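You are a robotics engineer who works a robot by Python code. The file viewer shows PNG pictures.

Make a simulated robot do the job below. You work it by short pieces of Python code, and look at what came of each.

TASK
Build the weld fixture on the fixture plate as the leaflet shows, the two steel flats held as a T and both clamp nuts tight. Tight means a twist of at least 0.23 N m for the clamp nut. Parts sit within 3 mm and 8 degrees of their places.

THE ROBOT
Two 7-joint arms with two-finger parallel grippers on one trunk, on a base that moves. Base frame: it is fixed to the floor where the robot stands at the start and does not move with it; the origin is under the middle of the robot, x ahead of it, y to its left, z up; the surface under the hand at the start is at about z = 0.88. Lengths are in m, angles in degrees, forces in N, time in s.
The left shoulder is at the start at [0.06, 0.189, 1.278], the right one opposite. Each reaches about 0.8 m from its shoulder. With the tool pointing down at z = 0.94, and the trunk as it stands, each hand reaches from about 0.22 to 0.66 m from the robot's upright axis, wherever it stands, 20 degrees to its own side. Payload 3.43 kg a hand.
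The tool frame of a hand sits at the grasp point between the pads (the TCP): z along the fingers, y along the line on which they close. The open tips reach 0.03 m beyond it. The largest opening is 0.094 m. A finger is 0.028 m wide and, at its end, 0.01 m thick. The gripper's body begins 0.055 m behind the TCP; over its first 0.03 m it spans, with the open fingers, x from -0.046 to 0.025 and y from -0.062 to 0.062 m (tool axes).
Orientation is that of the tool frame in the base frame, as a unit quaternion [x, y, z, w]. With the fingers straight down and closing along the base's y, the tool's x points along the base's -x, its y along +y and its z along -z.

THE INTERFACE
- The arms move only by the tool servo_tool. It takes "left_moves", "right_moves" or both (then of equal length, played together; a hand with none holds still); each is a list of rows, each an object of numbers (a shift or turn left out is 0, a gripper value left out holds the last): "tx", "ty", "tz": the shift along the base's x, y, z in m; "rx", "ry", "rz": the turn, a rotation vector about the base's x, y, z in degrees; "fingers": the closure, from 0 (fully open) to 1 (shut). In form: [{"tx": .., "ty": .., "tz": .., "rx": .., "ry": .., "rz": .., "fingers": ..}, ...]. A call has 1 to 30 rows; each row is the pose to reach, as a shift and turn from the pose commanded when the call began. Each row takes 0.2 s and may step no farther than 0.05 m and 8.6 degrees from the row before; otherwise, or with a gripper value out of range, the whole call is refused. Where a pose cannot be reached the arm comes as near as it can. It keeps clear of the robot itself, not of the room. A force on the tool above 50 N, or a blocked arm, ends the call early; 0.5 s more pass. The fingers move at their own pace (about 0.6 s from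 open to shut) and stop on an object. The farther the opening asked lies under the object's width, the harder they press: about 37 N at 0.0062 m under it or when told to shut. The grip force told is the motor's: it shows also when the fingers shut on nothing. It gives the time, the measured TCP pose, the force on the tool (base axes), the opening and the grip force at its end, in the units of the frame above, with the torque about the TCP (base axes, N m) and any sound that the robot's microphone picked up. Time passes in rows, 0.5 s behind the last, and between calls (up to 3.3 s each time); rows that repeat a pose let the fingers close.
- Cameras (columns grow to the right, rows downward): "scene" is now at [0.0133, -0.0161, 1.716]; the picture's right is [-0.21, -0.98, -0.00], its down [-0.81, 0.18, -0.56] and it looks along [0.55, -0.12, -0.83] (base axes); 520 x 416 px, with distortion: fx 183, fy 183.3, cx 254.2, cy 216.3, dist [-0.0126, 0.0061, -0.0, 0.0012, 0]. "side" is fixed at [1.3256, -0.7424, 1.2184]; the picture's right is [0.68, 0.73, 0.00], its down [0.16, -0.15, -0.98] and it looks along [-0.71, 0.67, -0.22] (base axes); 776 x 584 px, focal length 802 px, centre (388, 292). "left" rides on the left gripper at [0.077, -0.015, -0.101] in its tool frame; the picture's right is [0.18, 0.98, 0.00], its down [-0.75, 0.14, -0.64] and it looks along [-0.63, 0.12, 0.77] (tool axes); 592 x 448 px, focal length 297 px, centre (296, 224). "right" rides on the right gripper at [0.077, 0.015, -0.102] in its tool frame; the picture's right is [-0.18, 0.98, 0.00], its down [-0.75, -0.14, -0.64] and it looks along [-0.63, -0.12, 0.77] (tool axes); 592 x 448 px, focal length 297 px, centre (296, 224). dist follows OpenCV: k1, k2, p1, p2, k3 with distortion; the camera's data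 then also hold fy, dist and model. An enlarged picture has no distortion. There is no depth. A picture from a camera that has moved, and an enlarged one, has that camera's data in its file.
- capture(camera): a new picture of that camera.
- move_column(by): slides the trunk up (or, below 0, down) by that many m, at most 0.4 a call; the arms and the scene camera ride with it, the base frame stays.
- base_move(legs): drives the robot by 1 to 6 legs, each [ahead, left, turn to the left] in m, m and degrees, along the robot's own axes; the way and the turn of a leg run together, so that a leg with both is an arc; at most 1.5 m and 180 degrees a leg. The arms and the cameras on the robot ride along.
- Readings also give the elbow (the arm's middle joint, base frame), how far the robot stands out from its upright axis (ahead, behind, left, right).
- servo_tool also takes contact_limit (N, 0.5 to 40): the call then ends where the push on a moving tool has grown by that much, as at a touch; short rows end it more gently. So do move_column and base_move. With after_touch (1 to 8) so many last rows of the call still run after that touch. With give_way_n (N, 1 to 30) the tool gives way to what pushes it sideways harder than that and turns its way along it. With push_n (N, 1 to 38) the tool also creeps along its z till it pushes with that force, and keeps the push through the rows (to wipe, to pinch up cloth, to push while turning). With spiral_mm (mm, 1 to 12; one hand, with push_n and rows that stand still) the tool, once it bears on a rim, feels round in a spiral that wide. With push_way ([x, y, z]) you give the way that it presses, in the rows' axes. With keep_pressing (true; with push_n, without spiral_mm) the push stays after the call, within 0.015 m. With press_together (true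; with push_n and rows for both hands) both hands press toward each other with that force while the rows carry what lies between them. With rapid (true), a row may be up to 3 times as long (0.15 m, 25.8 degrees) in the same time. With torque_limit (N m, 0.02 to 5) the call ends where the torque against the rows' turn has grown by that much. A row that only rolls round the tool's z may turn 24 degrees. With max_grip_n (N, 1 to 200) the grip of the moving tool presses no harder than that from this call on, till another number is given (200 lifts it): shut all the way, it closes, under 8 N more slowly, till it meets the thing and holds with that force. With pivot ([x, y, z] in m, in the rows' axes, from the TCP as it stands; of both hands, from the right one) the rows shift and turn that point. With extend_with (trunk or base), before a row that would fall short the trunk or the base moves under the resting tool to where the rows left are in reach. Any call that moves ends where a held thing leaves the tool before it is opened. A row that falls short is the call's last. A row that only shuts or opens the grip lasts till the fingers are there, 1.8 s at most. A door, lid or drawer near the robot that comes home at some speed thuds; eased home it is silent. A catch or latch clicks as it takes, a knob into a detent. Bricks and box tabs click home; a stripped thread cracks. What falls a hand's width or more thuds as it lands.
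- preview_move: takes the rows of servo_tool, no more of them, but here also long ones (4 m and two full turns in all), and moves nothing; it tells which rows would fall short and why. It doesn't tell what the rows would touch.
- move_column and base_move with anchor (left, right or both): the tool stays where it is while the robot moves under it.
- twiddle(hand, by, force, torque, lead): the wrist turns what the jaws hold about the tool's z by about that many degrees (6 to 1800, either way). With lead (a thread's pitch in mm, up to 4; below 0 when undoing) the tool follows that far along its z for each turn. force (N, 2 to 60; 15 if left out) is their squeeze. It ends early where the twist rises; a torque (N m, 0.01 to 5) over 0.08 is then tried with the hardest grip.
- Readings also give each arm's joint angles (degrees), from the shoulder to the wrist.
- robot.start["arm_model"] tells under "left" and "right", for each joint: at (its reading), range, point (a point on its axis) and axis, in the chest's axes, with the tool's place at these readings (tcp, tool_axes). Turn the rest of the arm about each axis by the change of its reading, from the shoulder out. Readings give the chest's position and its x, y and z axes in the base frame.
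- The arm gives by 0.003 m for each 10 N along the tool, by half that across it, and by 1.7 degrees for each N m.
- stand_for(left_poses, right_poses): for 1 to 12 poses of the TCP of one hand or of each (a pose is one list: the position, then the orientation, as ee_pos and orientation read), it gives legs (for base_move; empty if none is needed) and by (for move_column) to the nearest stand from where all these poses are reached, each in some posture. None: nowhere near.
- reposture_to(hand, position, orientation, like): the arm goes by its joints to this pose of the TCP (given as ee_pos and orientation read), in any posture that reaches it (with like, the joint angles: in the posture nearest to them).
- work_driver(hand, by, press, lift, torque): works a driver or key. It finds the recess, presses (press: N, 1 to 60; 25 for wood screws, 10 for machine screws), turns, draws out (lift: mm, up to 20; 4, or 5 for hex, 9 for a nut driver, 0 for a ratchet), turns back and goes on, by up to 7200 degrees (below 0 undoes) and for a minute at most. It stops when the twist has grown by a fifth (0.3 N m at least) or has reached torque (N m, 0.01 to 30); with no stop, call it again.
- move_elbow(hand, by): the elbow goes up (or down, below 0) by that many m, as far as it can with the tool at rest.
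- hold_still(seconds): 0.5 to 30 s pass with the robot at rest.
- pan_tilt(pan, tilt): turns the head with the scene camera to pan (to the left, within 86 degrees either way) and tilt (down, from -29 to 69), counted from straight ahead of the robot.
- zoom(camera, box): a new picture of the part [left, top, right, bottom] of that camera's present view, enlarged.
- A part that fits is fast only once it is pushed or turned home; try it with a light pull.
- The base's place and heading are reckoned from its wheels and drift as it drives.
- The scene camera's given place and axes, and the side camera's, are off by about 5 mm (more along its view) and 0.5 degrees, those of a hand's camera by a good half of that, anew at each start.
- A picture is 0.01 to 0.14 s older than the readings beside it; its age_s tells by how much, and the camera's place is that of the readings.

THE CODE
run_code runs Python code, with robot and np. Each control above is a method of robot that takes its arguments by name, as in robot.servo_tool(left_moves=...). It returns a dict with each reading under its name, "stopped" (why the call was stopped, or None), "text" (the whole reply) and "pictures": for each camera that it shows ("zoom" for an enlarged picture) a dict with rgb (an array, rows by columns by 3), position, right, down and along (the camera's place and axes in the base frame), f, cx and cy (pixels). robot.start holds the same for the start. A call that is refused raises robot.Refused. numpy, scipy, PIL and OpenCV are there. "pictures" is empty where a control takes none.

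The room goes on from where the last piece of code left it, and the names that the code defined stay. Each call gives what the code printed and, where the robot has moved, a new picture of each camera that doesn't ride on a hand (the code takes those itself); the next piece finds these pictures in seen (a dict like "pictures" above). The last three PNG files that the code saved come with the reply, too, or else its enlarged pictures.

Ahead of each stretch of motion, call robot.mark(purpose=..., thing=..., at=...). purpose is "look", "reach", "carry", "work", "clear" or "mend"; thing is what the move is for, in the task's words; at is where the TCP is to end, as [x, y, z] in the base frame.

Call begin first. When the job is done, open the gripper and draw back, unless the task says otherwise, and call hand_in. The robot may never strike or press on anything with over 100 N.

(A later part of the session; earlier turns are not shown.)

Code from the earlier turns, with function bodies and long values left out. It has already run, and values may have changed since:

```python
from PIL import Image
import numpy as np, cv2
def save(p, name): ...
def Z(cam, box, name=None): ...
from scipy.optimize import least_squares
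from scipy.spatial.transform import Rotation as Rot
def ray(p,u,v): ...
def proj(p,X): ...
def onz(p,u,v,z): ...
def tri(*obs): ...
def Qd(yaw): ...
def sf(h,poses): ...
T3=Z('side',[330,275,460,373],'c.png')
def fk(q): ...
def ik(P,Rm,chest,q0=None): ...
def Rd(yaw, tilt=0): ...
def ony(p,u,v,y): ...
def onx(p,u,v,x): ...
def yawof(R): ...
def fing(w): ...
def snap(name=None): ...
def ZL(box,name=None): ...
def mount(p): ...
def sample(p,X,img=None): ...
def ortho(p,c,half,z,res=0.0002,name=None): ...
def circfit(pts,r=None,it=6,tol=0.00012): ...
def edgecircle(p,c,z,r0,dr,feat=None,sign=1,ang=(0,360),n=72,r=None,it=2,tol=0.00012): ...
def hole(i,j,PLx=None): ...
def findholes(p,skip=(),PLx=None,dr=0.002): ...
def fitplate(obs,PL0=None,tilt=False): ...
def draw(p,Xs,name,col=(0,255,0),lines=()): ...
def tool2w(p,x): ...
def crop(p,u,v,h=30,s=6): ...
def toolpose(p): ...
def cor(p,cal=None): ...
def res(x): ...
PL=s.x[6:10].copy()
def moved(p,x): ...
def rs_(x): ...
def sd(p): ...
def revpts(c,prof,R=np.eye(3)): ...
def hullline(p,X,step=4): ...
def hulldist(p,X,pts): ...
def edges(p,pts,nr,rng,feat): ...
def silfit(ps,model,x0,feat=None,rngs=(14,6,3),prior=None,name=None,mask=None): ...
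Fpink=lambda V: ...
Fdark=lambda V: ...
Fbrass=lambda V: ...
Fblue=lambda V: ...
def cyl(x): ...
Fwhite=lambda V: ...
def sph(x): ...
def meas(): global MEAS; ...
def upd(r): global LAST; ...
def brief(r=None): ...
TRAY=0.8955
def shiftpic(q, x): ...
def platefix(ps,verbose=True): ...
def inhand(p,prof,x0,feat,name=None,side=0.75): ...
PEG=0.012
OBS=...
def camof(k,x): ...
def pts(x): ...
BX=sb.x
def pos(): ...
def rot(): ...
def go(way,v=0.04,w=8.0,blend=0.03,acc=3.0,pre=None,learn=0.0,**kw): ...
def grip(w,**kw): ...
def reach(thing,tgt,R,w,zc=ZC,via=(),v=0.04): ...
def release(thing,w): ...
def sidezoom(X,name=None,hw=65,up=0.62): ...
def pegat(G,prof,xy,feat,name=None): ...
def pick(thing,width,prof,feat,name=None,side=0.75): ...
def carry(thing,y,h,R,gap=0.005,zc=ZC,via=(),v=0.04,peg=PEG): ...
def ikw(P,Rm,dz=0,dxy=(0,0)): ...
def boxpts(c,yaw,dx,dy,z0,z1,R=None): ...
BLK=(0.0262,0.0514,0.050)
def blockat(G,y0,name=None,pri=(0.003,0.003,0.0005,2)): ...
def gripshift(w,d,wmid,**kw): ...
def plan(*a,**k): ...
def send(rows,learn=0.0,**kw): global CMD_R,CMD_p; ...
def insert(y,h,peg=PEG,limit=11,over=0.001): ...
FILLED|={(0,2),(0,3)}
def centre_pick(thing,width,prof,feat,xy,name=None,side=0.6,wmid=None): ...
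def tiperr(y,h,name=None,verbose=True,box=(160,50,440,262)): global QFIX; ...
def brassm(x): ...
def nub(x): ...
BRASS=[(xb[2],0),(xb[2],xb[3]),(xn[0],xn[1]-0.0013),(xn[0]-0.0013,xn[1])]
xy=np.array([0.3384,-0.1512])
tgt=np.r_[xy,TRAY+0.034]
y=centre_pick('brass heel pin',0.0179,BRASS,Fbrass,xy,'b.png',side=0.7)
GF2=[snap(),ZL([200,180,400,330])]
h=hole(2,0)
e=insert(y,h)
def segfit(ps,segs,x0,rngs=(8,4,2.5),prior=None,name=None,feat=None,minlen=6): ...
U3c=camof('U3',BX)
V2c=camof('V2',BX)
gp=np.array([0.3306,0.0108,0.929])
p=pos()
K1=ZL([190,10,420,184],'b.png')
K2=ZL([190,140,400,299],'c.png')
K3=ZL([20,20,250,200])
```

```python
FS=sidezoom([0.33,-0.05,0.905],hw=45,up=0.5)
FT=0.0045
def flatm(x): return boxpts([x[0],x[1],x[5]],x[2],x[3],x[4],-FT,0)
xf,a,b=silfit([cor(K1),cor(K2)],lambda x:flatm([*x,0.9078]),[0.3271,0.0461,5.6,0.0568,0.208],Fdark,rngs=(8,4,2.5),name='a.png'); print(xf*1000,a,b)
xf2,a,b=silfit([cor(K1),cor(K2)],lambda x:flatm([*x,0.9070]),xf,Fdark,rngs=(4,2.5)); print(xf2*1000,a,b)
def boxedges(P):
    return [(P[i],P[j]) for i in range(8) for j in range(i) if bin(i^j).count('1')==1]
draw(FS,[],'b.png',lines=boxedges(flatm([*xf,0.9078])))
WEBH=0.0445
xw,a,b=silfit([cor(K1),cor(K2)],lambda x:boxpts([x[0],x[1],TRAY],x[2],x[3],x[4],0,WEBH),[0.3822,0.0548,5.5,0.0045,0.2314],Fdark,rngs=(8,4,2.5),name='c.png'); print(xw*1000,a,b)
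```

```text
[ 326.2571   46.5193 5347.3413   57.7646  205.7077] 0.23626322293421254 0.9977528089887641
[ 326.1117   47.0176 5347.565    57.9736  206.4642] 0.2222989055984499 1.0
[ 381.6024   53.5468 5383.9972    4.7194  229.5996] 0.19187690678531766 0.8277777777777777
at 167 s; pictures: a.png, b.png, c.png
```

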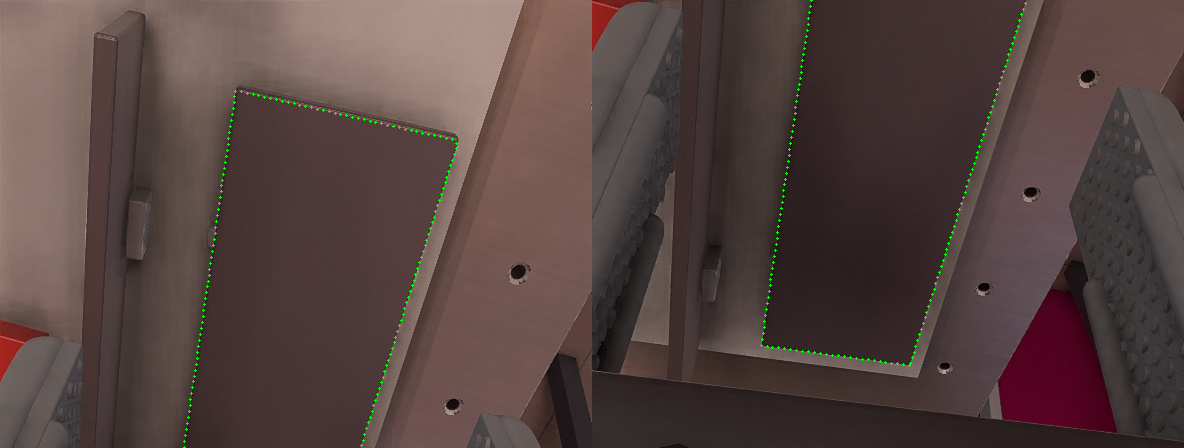

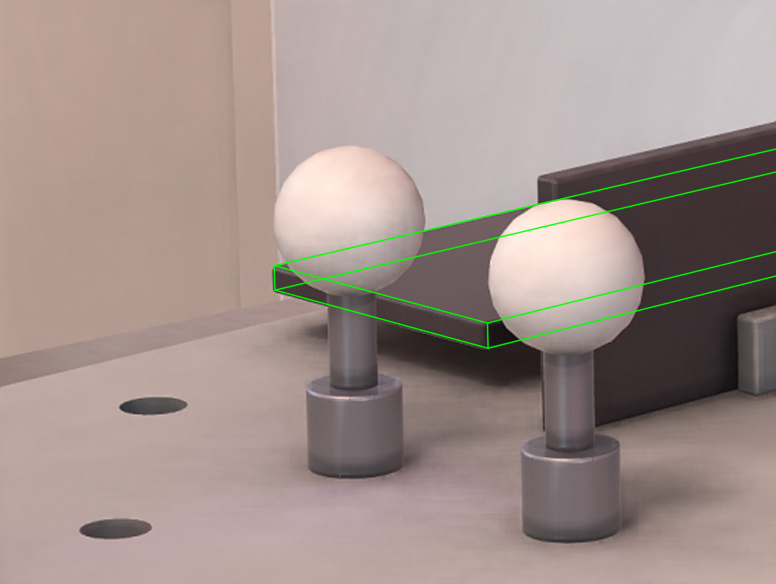

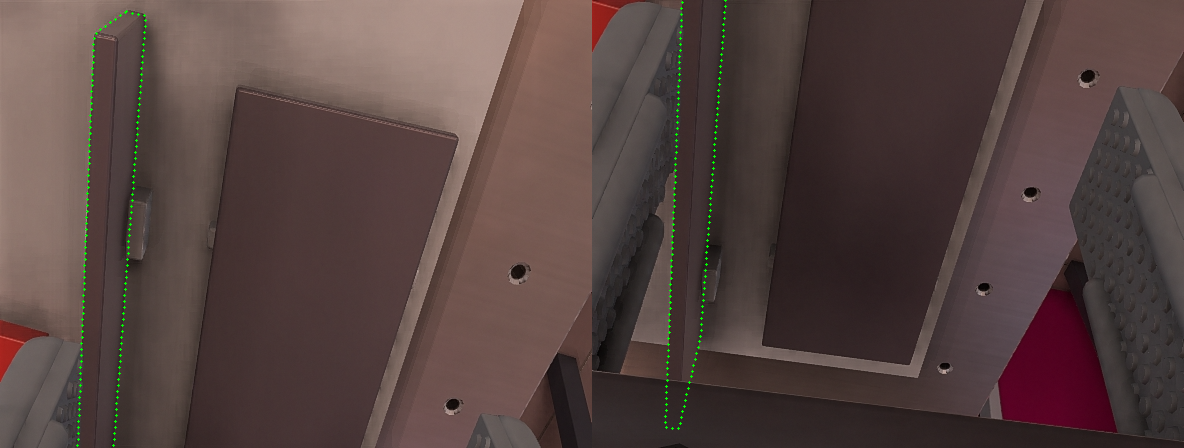

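```python
gp=np.array([0.3298,0.0108,0.929])
robot.mark(purpose='reach',thing='steel base flat',at=gp.tolist())
go([(gp+[0,0,0.045],Rd(95.3),0.069),(gp,Rd(95.3),0.069)],v=0.03,blend=0.015,learn=0.25)
K5=snap('a.png'); K6=ZL([190,0,470,212],'b.png')
sidezoom([0.33,-0.02,0.905],'c.png',hw=65,up=0.6);
```

```text
t 169.4 pos [330.   11.2 928.4] yaw 95.24 z [ 0.0002  0.0003 -1.    ] F [0.0, 0.5, -0.2] M [-0.04, 0.01, 0.01] w 0.0689 gf 0.1 stop None
   meas-cmd mm [ 0.25  0.4  -0.59] deg [ 0.01 -0.01 -0.06]
at 169 s; pictures: scene, side, a.png, b.png, c.png
```

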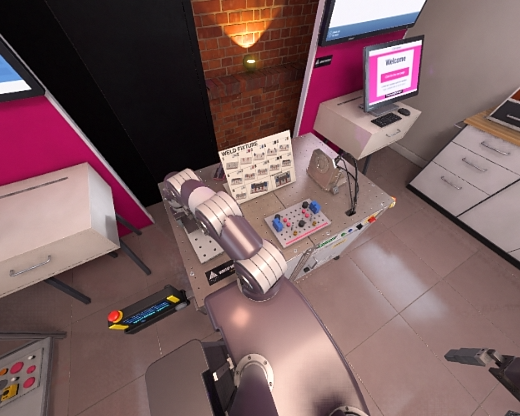

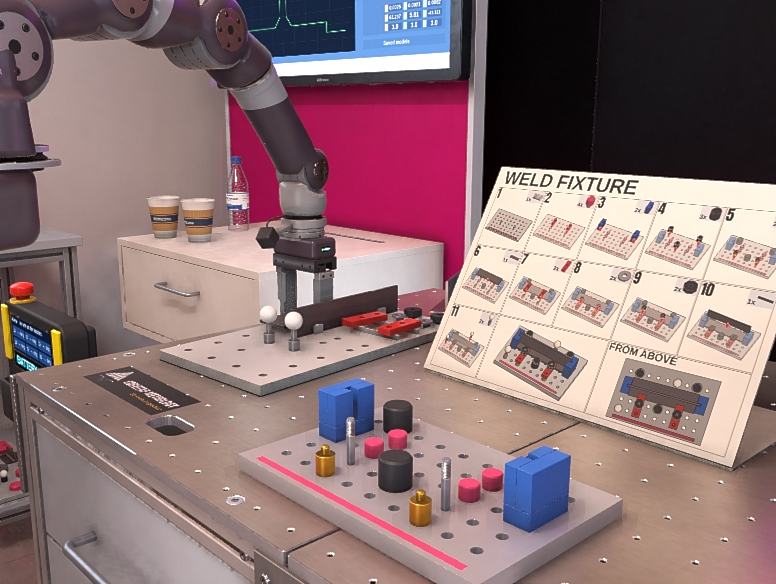

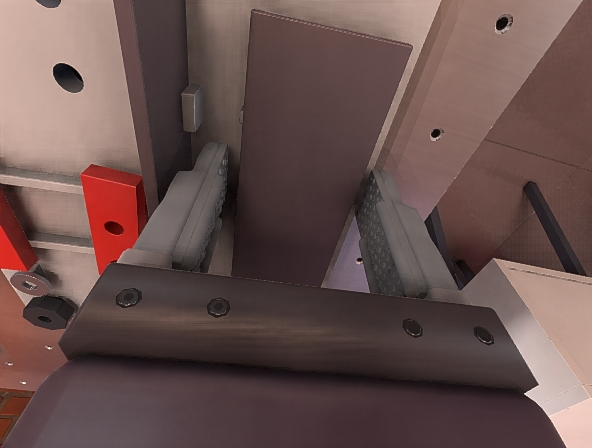

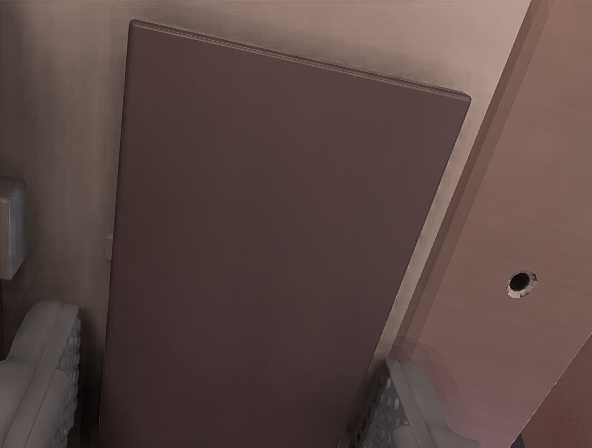

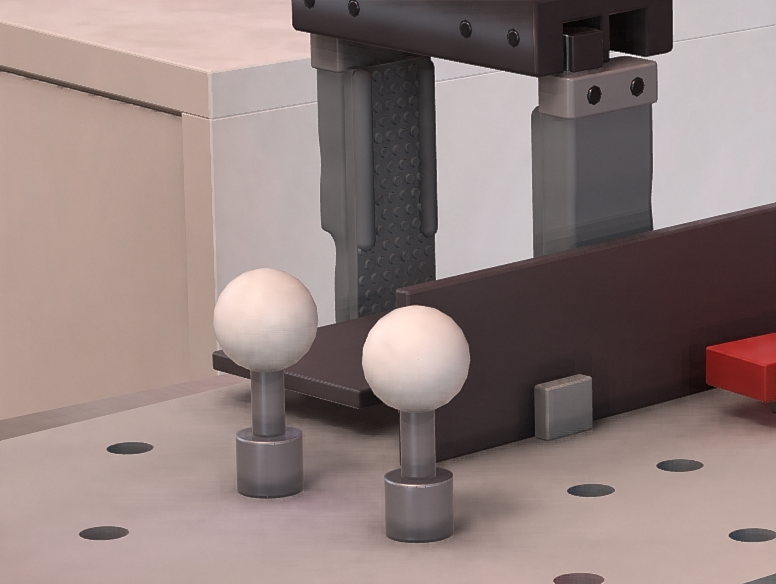

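```python
FW,FL=0.0576,0.2074
Fl=np.diag([1,-1,-1.])
def flatpose(y):
    # y: middle of top face in tool frame (3), turn about tool z, pitch about tool y (deg)
    return np.array(y[:3]), Rot.from_euler('zy',[y[3],y[4]],degrees=True).as_matrix()
def flatcorners(q,y):
    c,Rr=flatpose(y)
    L=np.array([[sx*FL/2,sy*FW/2,z] for sx in(-1,1) for sy in(-1,1) for z in(FT,0)])
    return q['tcp']+(c+L@Rr.T)@q['R'].T
def flatin(y0,name=None):
    ps=[cor(ZL([230,0,430,151])),cor(ZL([200,130,400,281]))]
    y0=np.array(y0,float)
    mask=lambda p,pts,nr:(pts[:,1]<(448 if p is ps[0] else 400))
    y,a,b=silfit(ps,lambda y:flatcorners(ps[0],y),y0,None,rngs=(9,4,2.5),name=name,mask=mask,prior=lambda y:(y-y0)/np.array([0.003,0.001,0.001,1,2]))
    print('flat in tool frame',np.round(y[:3]*1000,2),np.round(y[3:],2),round(a,2),round(b,2)); return y
grip(0.03)
yf=flatin([-0.0352,0,0.021,0,0],'a.png')
robot.mark(purpose='carry',thing='steel base flat',at=(hole(2.82,2.5)+[0,0,0.039]).tolist())
go([(pos()+[0,0,0.02],None,None)],v=0.01,acc=1.5)
yf=flatin(yf,'b.png')
sidezoom([0.33,0.04,0.925],'c.png',hw=85,up=0.5);
```

```text
t 170.0 pos [329.9  11.  928.5] yaw 95.27 z [ 0.002 -0.    -1.   ] F [-0.1, -1.8, 1.5] M [0.34, -0.01, 0.04] w 0.0576 gf 36.5 stop None
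   meas-cmd mm [ 0.06  0.12 -0.49] deg [-0.   -0.12 -0.03]
flat in tool frame [-36.26   0.08  21.51] [-0.23  0.17] 0.04 0.95
t 171.4 pos [331.1  12.  948.7] yaw 95.27 z [-0.0014 -0.0021 -1.    ] F [-0.1, 0.5, -4.2] M [-0.11, -0.03, -0.03] w 0.0578 gf 37.0 stop None
   meas-cmd mm [ 1.32  1.12 -0.27] deg [-0.12  0.08 -0.02]
flat in tool frame [-36.26   0.08  21.32] [-0.23 -0.01] 0.11 0.96
at 171 s; pictures: scene, side, a.png, b.png, c.png
```

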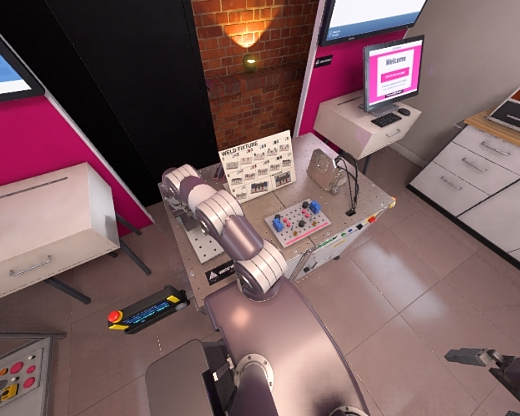

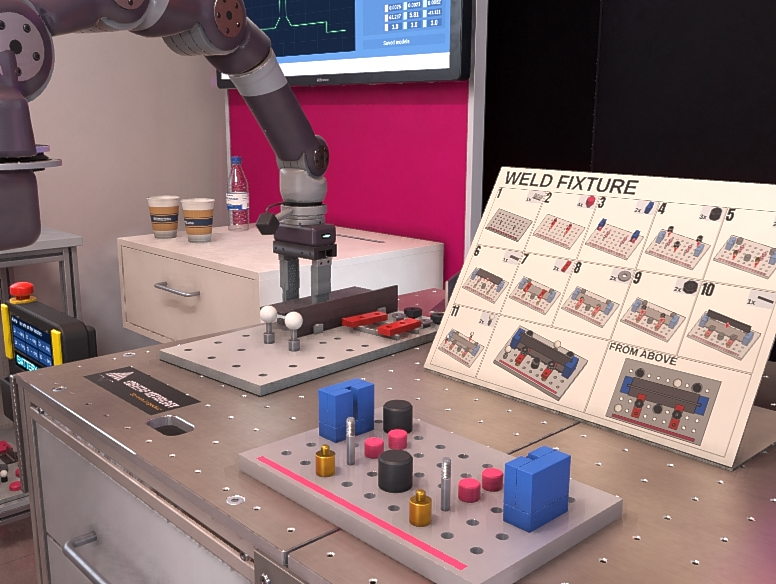

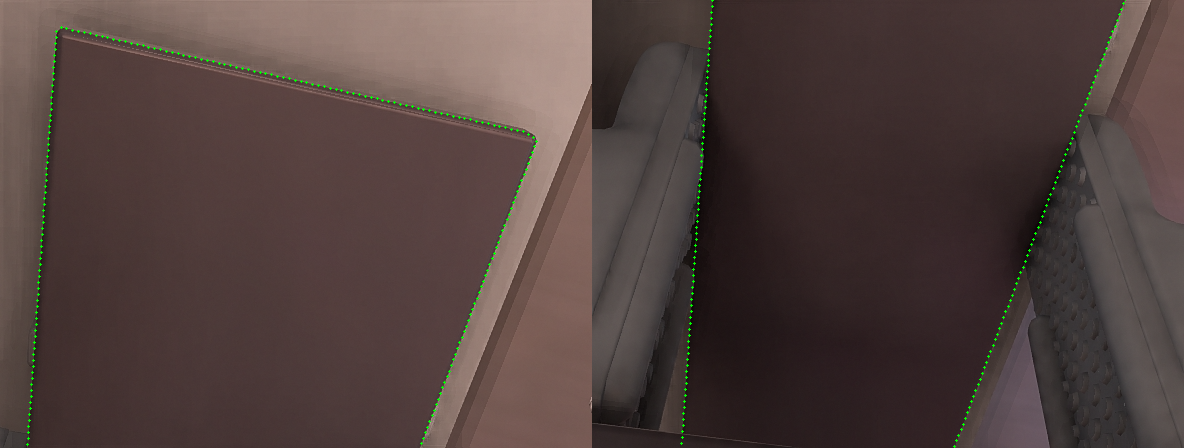

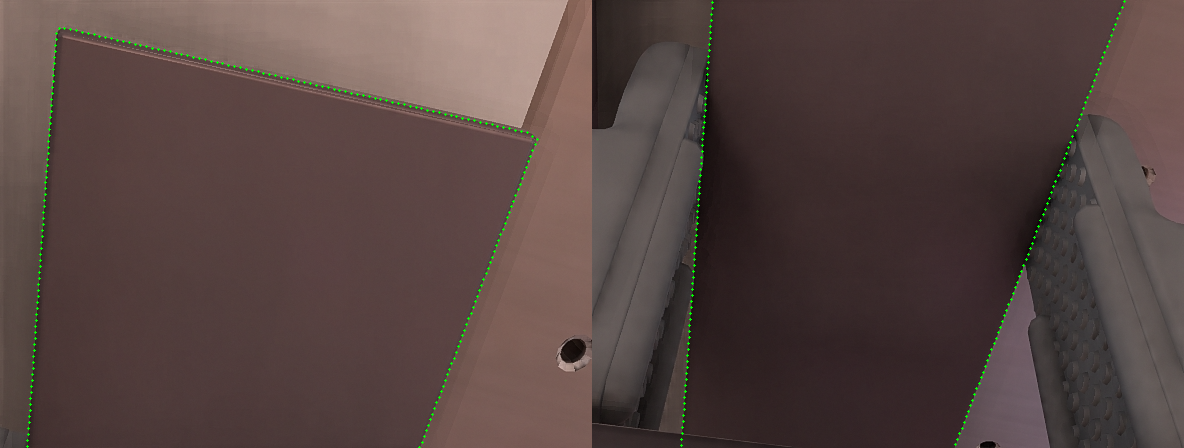

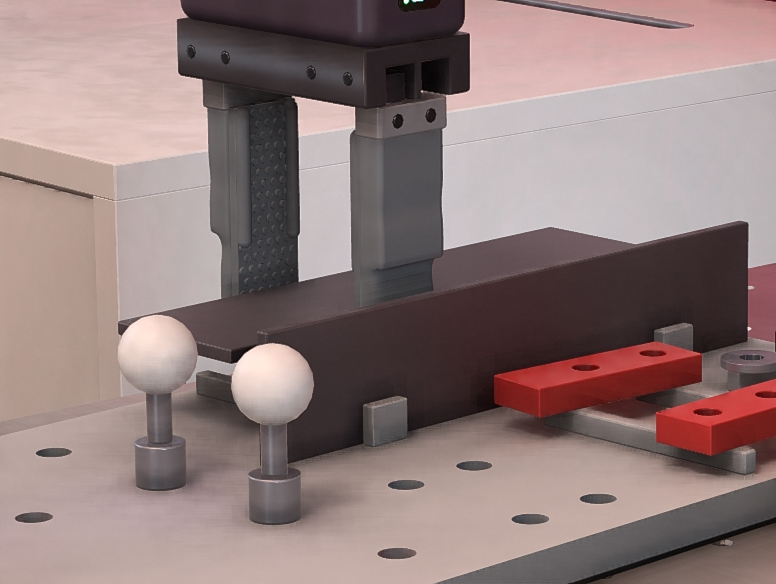

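```python
Rf=Rd(PL[3]-0.23); hc=hole(4,2.5); p=pos()
t=hc+[0,0,0.050+0.005+FT]-Rf@yf[:3]; print(t)
go([([p[0],p[1],1.01],None,None),([0.52,-0.17,1.01],Rd(50),None),([t[0],t[1],1.01],Rf,None),(t,Rf,None)],v=0.035,w=7,blend=0.03,acc=4,learn=0.25)
yf=flatin(yf)
def flaterr(name=None):
    e=tiperr(yf[:3],hc,name,box=(130,0,470,257))
    c,Rr=flatpose(yf); M=QFIX['R']@Rr; ax=-M[:,0]
    print('flat yaw err %.2f'%(np.degrees(np.arctan2(ax[1],ax[0]))-PL[3]),'pitch %.2f roll %.2f'%(np.degrees(ax[2]),np.degrees(M[2,1])))
    return e
e=flaterr('a.png')
def showflat(X,name):
    S=sidezoom(X,hw=65,up=0.5); draw(S,[],name,lines=boxedges(flatcorners(QFIX,yf))); return S
SA=showflat(hole(0.5,2.5)+[0,0,0.05],'b.png'); SB=showflat(hole(7.5,2.5)+[0,0,0.05],'c.png')
```

```text
[ 0.8062 -0.2298  0.9788]
t 177.1 pos [ 804.1 -227.3  978.6] yaw 0.44 z [-0.0008  0.0009 -1.    ] F [0.3, -0.1, -5.1] M [-0.01, 0.15, 0.0] w 0.0578 gf 36.9 stop None
   meas-cmd mm [-2.11  2.47 -0.17] deg [0.05 0.05 0.09]
flat in tool frame [-35.88   0.05  21.44] [-0.2   0.13] 0.22 0.95
holes 8 fix mm [ 1.25 -0.95  0.92] deg [ 0.09  0.05 -0.03] rms 0.057
tip-target mm [-1.27  1.58 60.07] true-cmd [-0.65  1.28  0.76]
flat yaw err 0.03 pitch -0.23 roll 0.15
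at 177 s; pictures: scene, side, a.png, b.png, c.png
```

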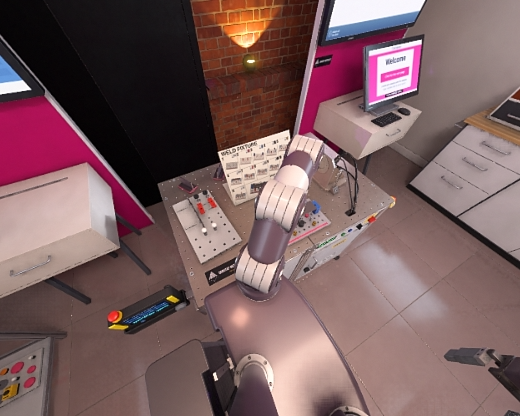

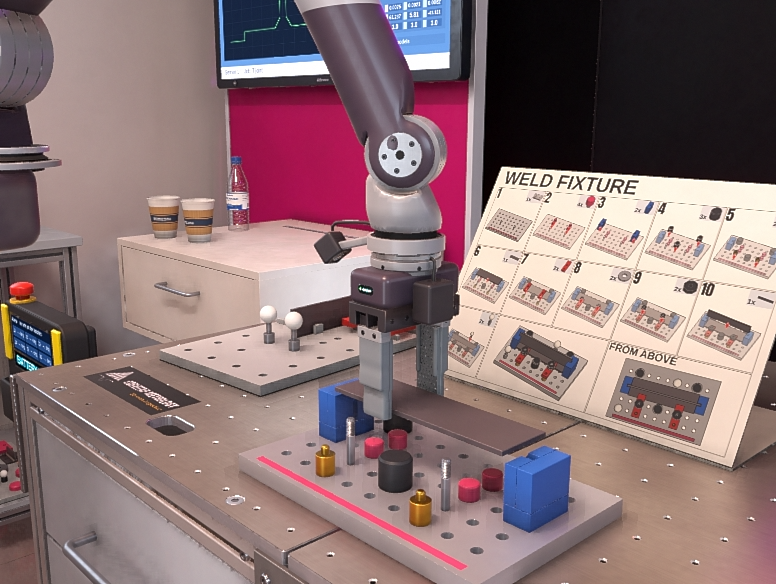

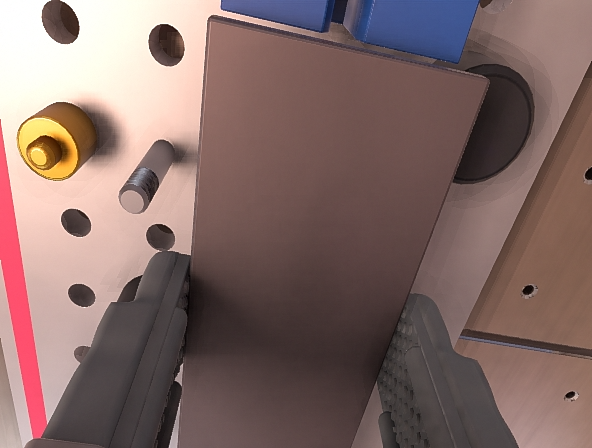

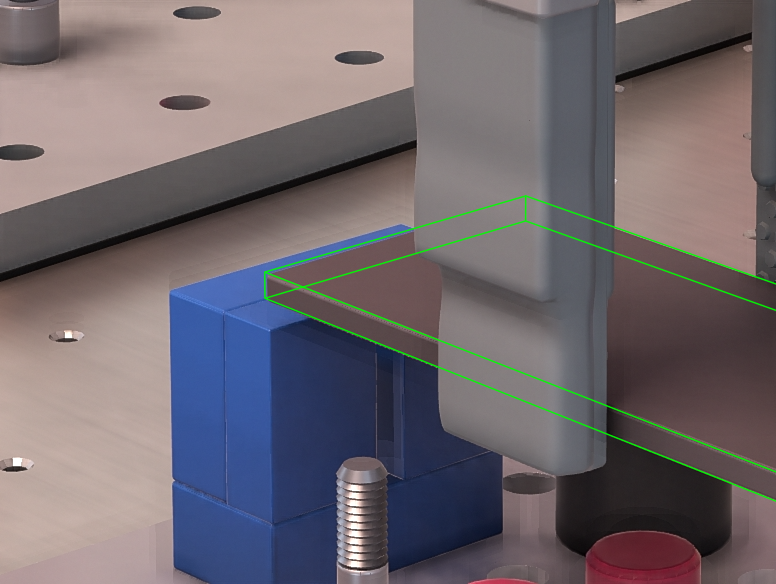

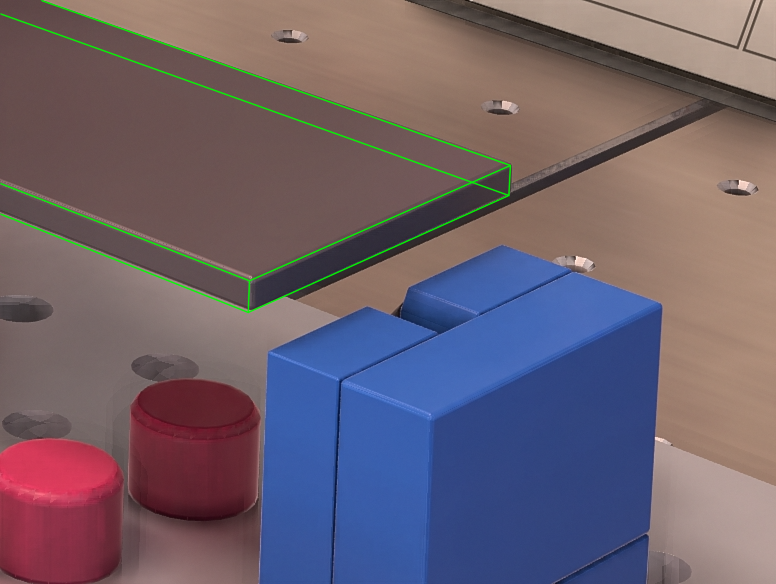

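```python
Rp=Rot.from_euler('z',PL[3],degrees=True).as_matrix()
def topl(X): return Rp.T@(np.array(X)-hc)*1000
SB2=sidezoom(hole(8,2.5)+[0,0,0.025],hw=60,up=0.5)
c8=hole(8,2.5)-Rp@[0.0017,0,0]; c0=hole(0,2.5)+Rp@[0.0017,0,0]
x8,a,b=silfit([SB2],lambda x:boxpts([x[0],x[1],PL[2]],PL[3]+x[2],BLK[0],BLK[1],0,BLK[2]),[c8[0],c8[1],0],Fblue,rngs=(6,3),prior=lambda x:np.array([(x[0]-c8[0])/0.0005,(x[1]-c8[1])/0.0003,x[2]/0.5]),name='a.png'); print('right block',topl([x8[0],x8[1],0.898]),x8[2],a,b)
for S,uv,sx in ((SA,(273,330),-1),(SB,(268,353),1)):
    d=Rp.T@ray(S,*uv); o=topl(S['position']); print('inner face x',o+d*(-25.7-o[1])/d[1])
for S,uv in ((SA,(265,274)),(SB,(251.5,279))):
    d=Rp.T@ray(S,*uv); o=topl(S['position']); print('flat end x',o+d*((e[1]*1000-28.8)-o[1])/d[1])
Hh=shiftpic(cor(ZL([230,0,430,151],'b.png')),platefix([ZL([60,0,300,230]),ZL([130,0,470,257])]))
```

```text
right block [118.0344   0.1799   0.0041] -0.5832875647969517 0.5529377039839289 0.6437346437346437
inner face x [-104.9128  -25.7      50.1   ]
inner face x [104.8457 -25.7     49.6654]
flat end x [-104.9617  -27.2218   60.0798]
flat end x [102.8277 -27.2218  59.9626]
holes 8 fix mm [ 1.25 -0.95  0.92] deg [ 0.09  0.05 -0.03] rms 0.055
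at 177 s; pictures: a.png, b.png
```

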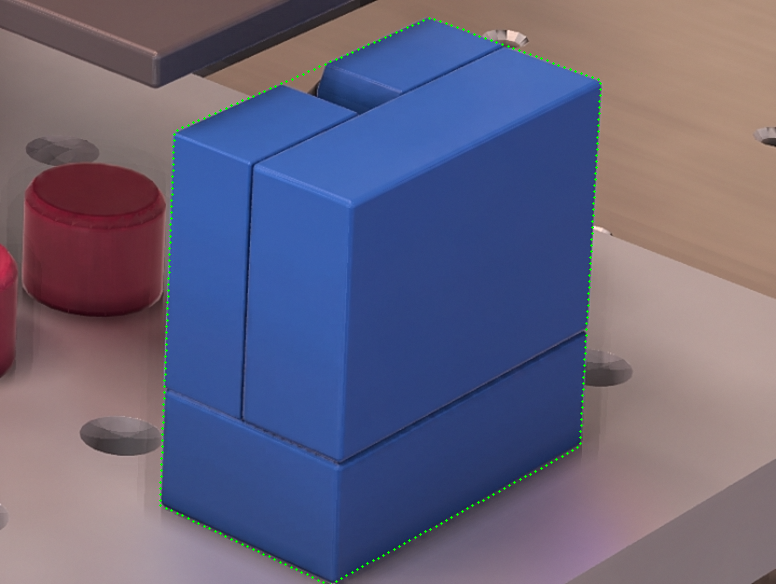

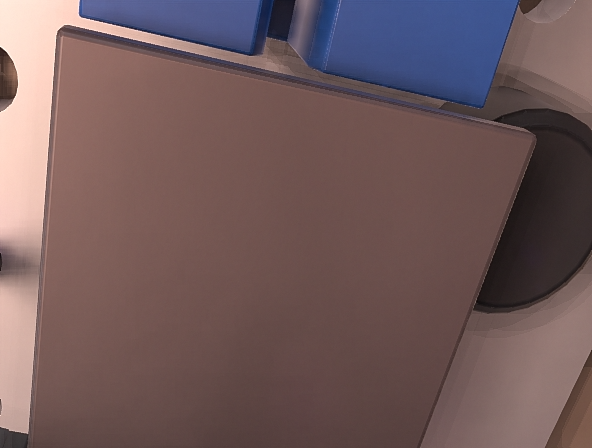

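```python
FL=0.2078
p=pos(); t1=p+[0.0009,-0.0013,-0.0038]
go([(t1,None,None)],v=0.002,acc=1)
yf=flatin(yf)
e=flaterr()
```

```text
t 178.2 pos [ 806.8 -229.7  977.4] yaw 0.44 z [-0.003   0.0014 -1.    ] F [-0.3, 0.3, -5.1] M [0.03, 0.17, 0.0] w 0.0578 gf 36.8 stop None
   meas-cmd mm [-0.12  1.17  2.39] deg [0.07 0.17 0.08]
flat in tool frame [-36.09   0.05  21.41] [-0.2   0.12] 0.24 0.95
holes 8 fix mm [ 0.25 -0.96 -1.89] deg [ 0.01  0.02 -0.02] rms 0.034
tip-target mm [ 0.57 -0.8  55.98] true-cmd [0.13 0.2  0.5 ]
flat yaw err 0.04 pitch -0.31 roll 0.09
at 178 s; pictures: scene, side, 395_zoom.png, 396_zoom.png, 397_zoom.png
```

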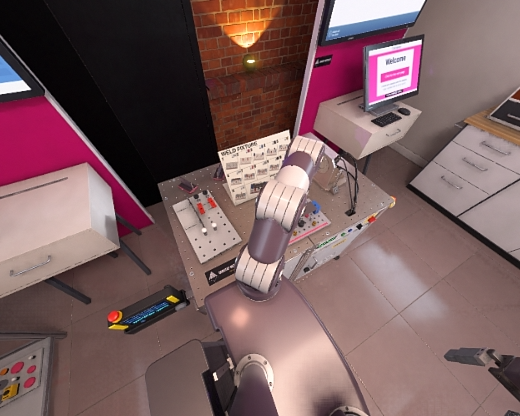

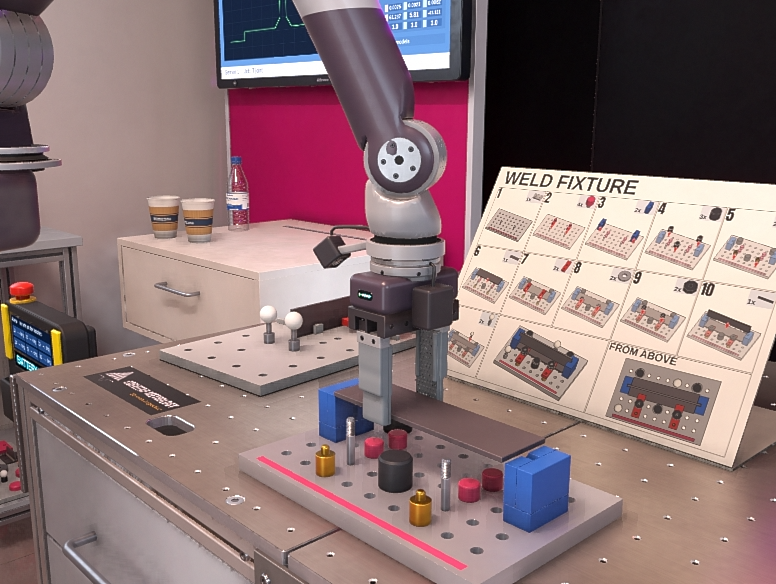

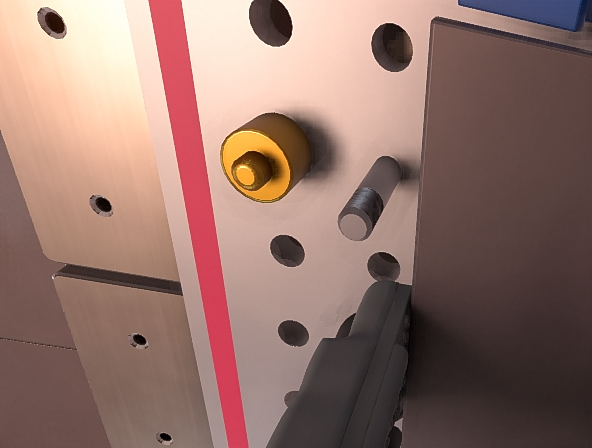

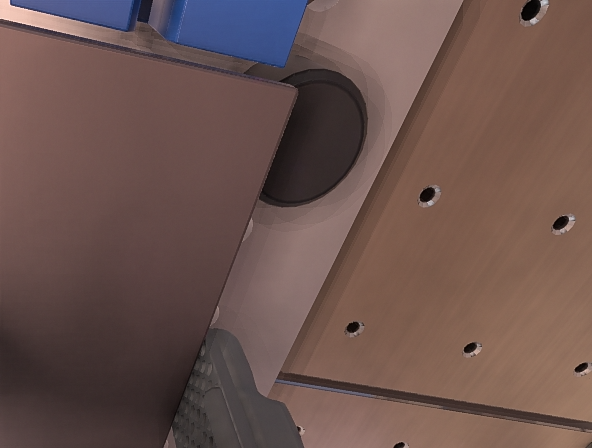

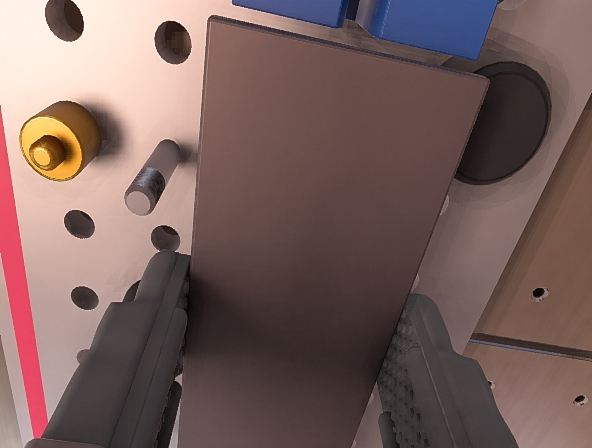

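```python
p=pos(); t1=p+[-0.00045,0.0007,-0.0003]; t2=t1-[0,0,e[2]-0.018+0.0003]
rows=[dict(tx=-0.00045,ty=0.0007,tz=-0.0003)]+[dict(tx=-0.00045,ty=0.0007,tz=-float(z)) for z in np.r_[0.002,0.005,np.linspace(0.009,0.033,7),0.036,e[2]-0.018+0.0006]]
send(rows,contact_limit=4)
yf=flatin(yf)
e=flaterr()
SA=showflat(hole(2,2.5)+[0,0,0.02],'b.png'); SB=showflat(hole(6,2.5)+[0,0,0.02],'c.png')
```

```text
t 181.5 pos [ 804.1 -230.5  938. ] yaw 0.31 z [-0.0019  0.0014 -1.    ] F [0.0, -0.1, -4.0] M [0.0, 0.13, -0.02] w 0.0578 gf 37.2 stop stopped in row 12 (left hand): the force on the tool changed by as much as was asked; the commanded pose now lies on the row's line, as far along as the tool got
   meas-cmd mm [-2.32 -0.4   0.  ] deg [ 0.08  0.1  -0.05]
flat in tool frame [-36.45   0.05  21.42] [-0.22 -0.07] 0.23 0.84
holes 9 fix mm [1.71 0.54 0.49] deg [0.03 0.03 0.12] rms 0.046
tip-target mm [-0.24 -0.16 18.96] true-cmd [-0.62  0.14  0.49]
flat yaw err 0.07 pitch -0.07 roll 0.11
at 182 s; pictures: scene, side, b.png, c.png
```

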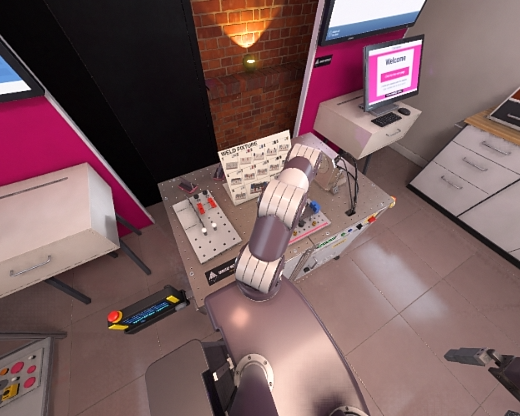

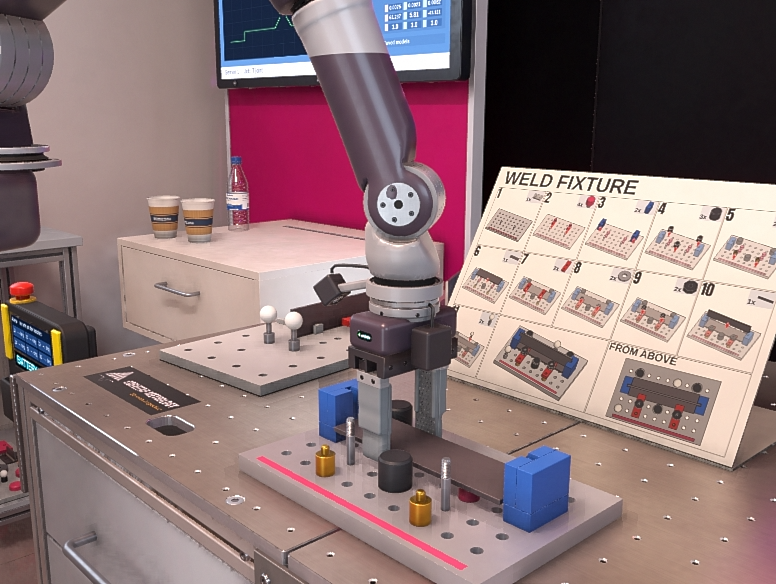

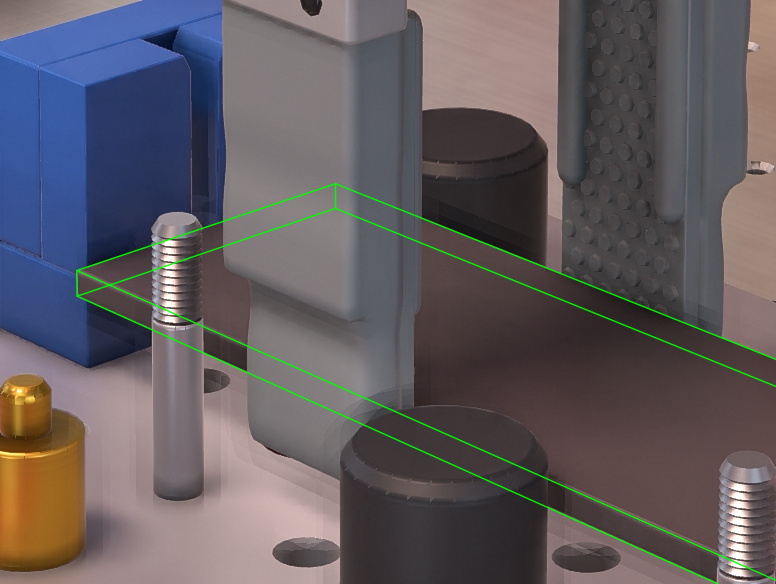

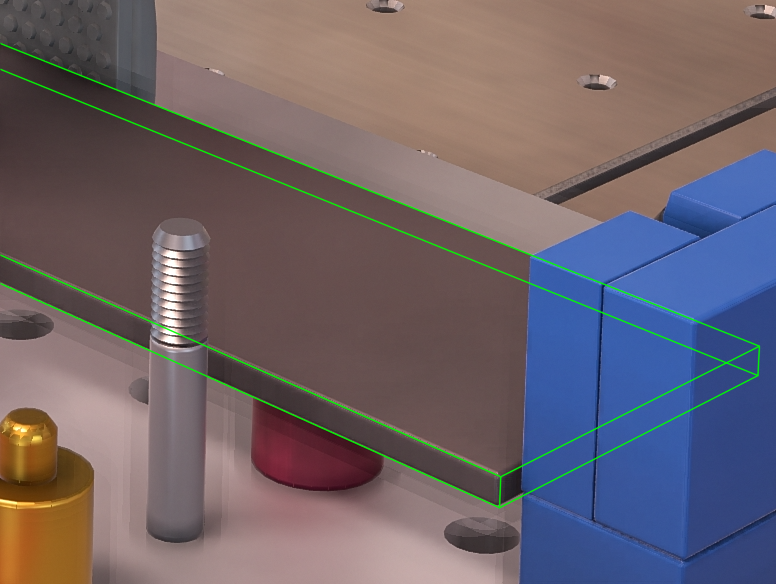

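```python
send([dict(tz=-0.0008)])
release('steel base flat',0.067)
U1c=camof('U1',BX); T3c=sd(T3)
for nm,uv in [('railA near',(107,160)),('railA near2',(123,163)),('railA far',(111,285)),('railA far2',(127,287)),('railB near',(249,190)),('railB near2',(263,193)),('railB far',(246,299)),('railB far2',(260,300))]:
    print(nm,onz(U1c,*uv,0.9035))
Fred=lambda V:(V[...,0]-V[...,1])/(V[...,0]+V[...,1]+10)*200
K3c=cor(K3)
xs1,a,b=silfit([U1c,T3c,K3c],lambda x:boxpts([x[0],x[1],x[5]],x[2],x[3],x[4],-x[6],0),[0.483,0.0712,5.6,0.0234,0.0715,0.9132,0.0097],Fred,rngs=(8,4,2.5),name='a.png'); print(xs1*1000,a,b)
xs2,a,b=silfit([U1c,camof('V2',BX)],lambda x:boxpts([x[0],x[1],xs1[5]],x[2],xs1[3],xs1[4],-xs1[6],0),[0.4163,0.0617,-0.5],Fred,rngs=(8,4,2.5),name='b.png'); print(xs2*1000,a,b)
for nm in ('s1heel','s1stud','s2heel','s2stud'):
    o=edgecircle(U1c,onz(U1c,*OBS['U1'][nm],xs1[5]),xs1[5],0.0047,0.0015,feat=lambda V:V[...,0]); print(nm,o)
```

```text
t 181.9 pos [ 804.4 -230.6  937.8] yaw 0.25 z [-0.0004  0.0011 -1.    ] F [-0.4, 0.2, -4.0] M [-0.03, 0.08, -0.01] w 0.0578 gf 37.1 stop None
   meas-cmd mm [-2.06 -0.41  0.61] deg [ 0.06  0.02 -0.11]
t 182.8 pos [ 805.  -229.   937.6] yaw 0.42 z [-0.0005  0.0016 -1.    ] F [-0.4, -0.6, -1.0] M [-0.01, -0.03, -0.01] w 0.0664 gf 0.1 stop None
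   meas-cmd mm [-1.41  1.16  0.41] deg [0.09 0.02 0.06]
railA near [0.4321 0.0415 0.9035]
railA near2 [0.4321 0.0465 0.9035]
railA far [0.4734 0.0446 0.9035]
railA far2 [0.473  0.0499 0.9035]
railB near [0.4325 0.0862 0.9035]
railB near2 [0.4326 0.0907 0.9035]
railB far [0.4692 0.0898 0.9035]
railB far2 [0.4686 0.0945 0.9035]
[ 482.6329   70.9267 5405.7757   23.526    71.6439  913.0085    9.7874] 0.3819574640117338 0.6803874092009685
[ 416.1201   61.529  -426.8226] 0.6841415132762734 0.6325757575757576
s1heel (array([0.4858, 0.0472]), np.float64(0.004759305564239654), np.float64(5.2462047929463675e-05), np.float64(1.0))
s1stud (array([0.4828, 0.0771]), np.float64(0.004736046787856335), np.float64(5.045076546826408e-05), np.float64(1.0))
s2heel (array([0.4163, 0.0856]), np.float64(0.004747600059393238), np.float64(5.514567211333913e-05), np.float64(1.0))
s2stud (array([0.416 , 0.0556]), np.float64(0.004755928236480777), np.float64(5.651040264685434e-05), np.float64(1.0))
at 183 s; pictures: scene, side, a.png, b.png
```

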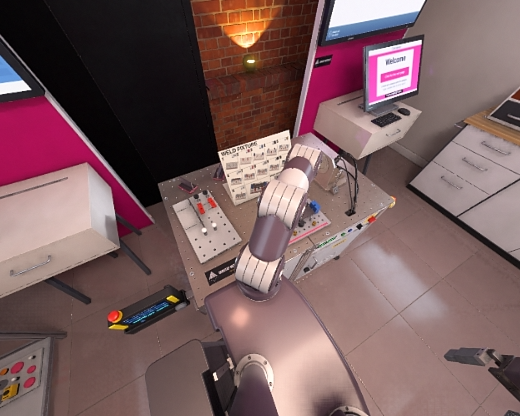

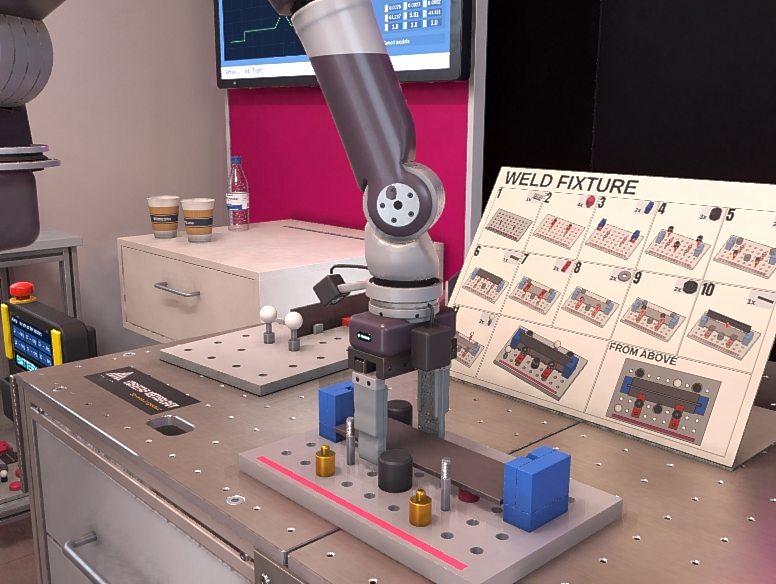

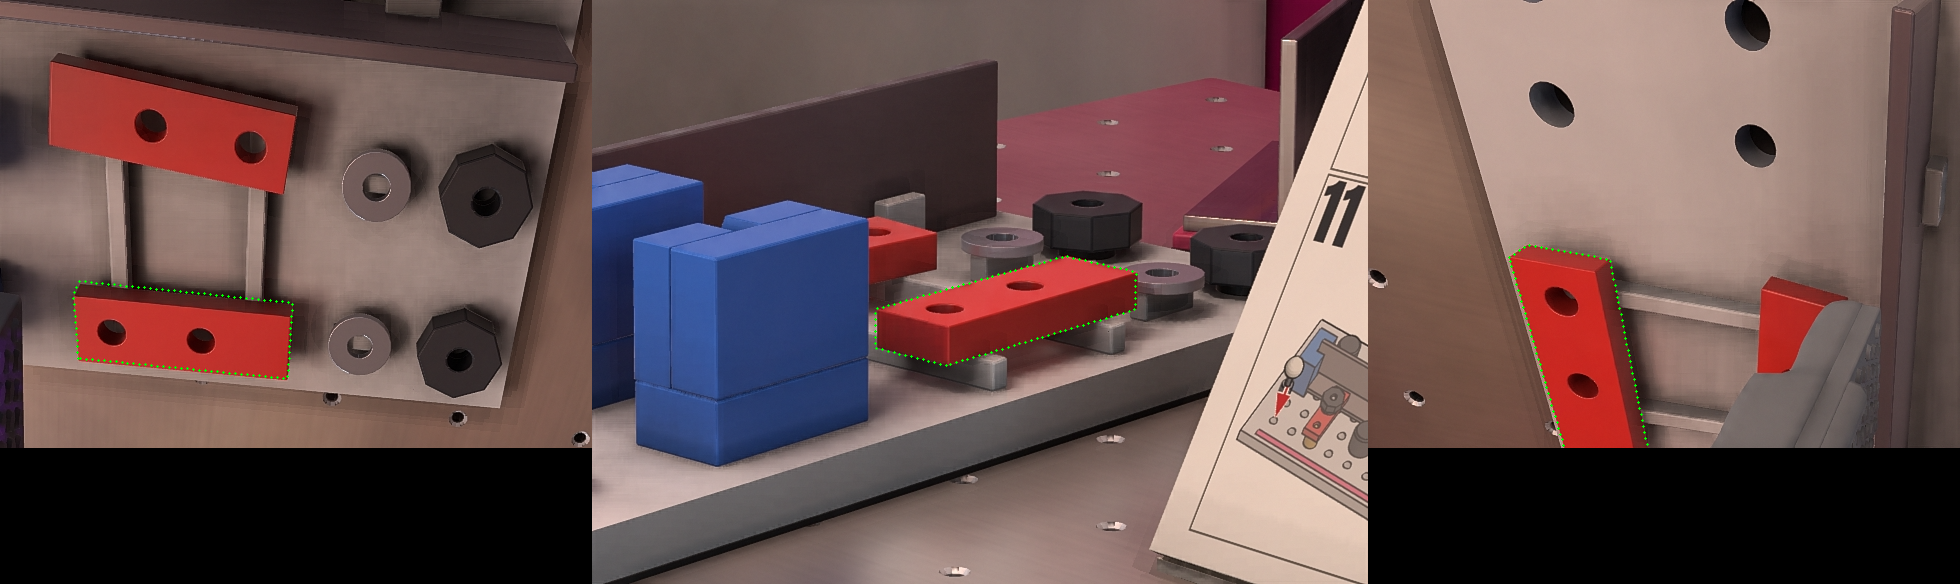

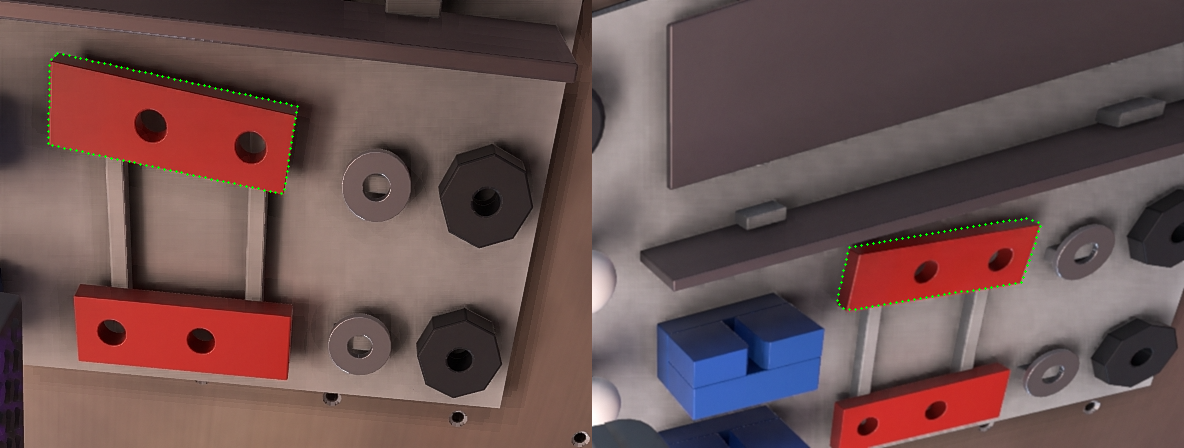

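```python
gp=np.array([0.4826,0.0709,0.932]); p=pos()
robot.mark(purpose='reach',thing='red clamp strap',at=gp.tolist())
way=[([p[0],p[1],1.0],None,None),([0.56,-0.10,1.0],Rd(65),0.05),([0.484,0.05,0.985],Rd(95.4),0.036)]
print(robot.preview_move(left_moves=plan(way+[(gp+[0,0,0.03],None,None),(gp,None,None)]))['text'])
go(way,blend=0.025,learn=0.25)
N0=snap('a.png'); N1=ZL([210,90,390,226]); N2=ZL([220,190,340,281],'b.png'); N3=ZL([340,110,540,290])
FZ=sidezoom(hole(4,2.5)+[0,0,0.02],'c.png',hw=140,up=0.5)
```

```text
every row is in reach
t 187.7 pos [483.1  49.4 984.2] yaw 95.17 z [-0.0035  0.0006 -1.    ] F [0.2, -0.7, 0.2] M [-0.01, -0.02, -0.01] w 0.0361 gf 0.1 stop None
   meas-cmd mm [-0.94 -0.63 -0.78] deg [ 0.04  0.2  -0.23]
at 188 s; pictures: scene, side, a.png, b.png, c.png
```

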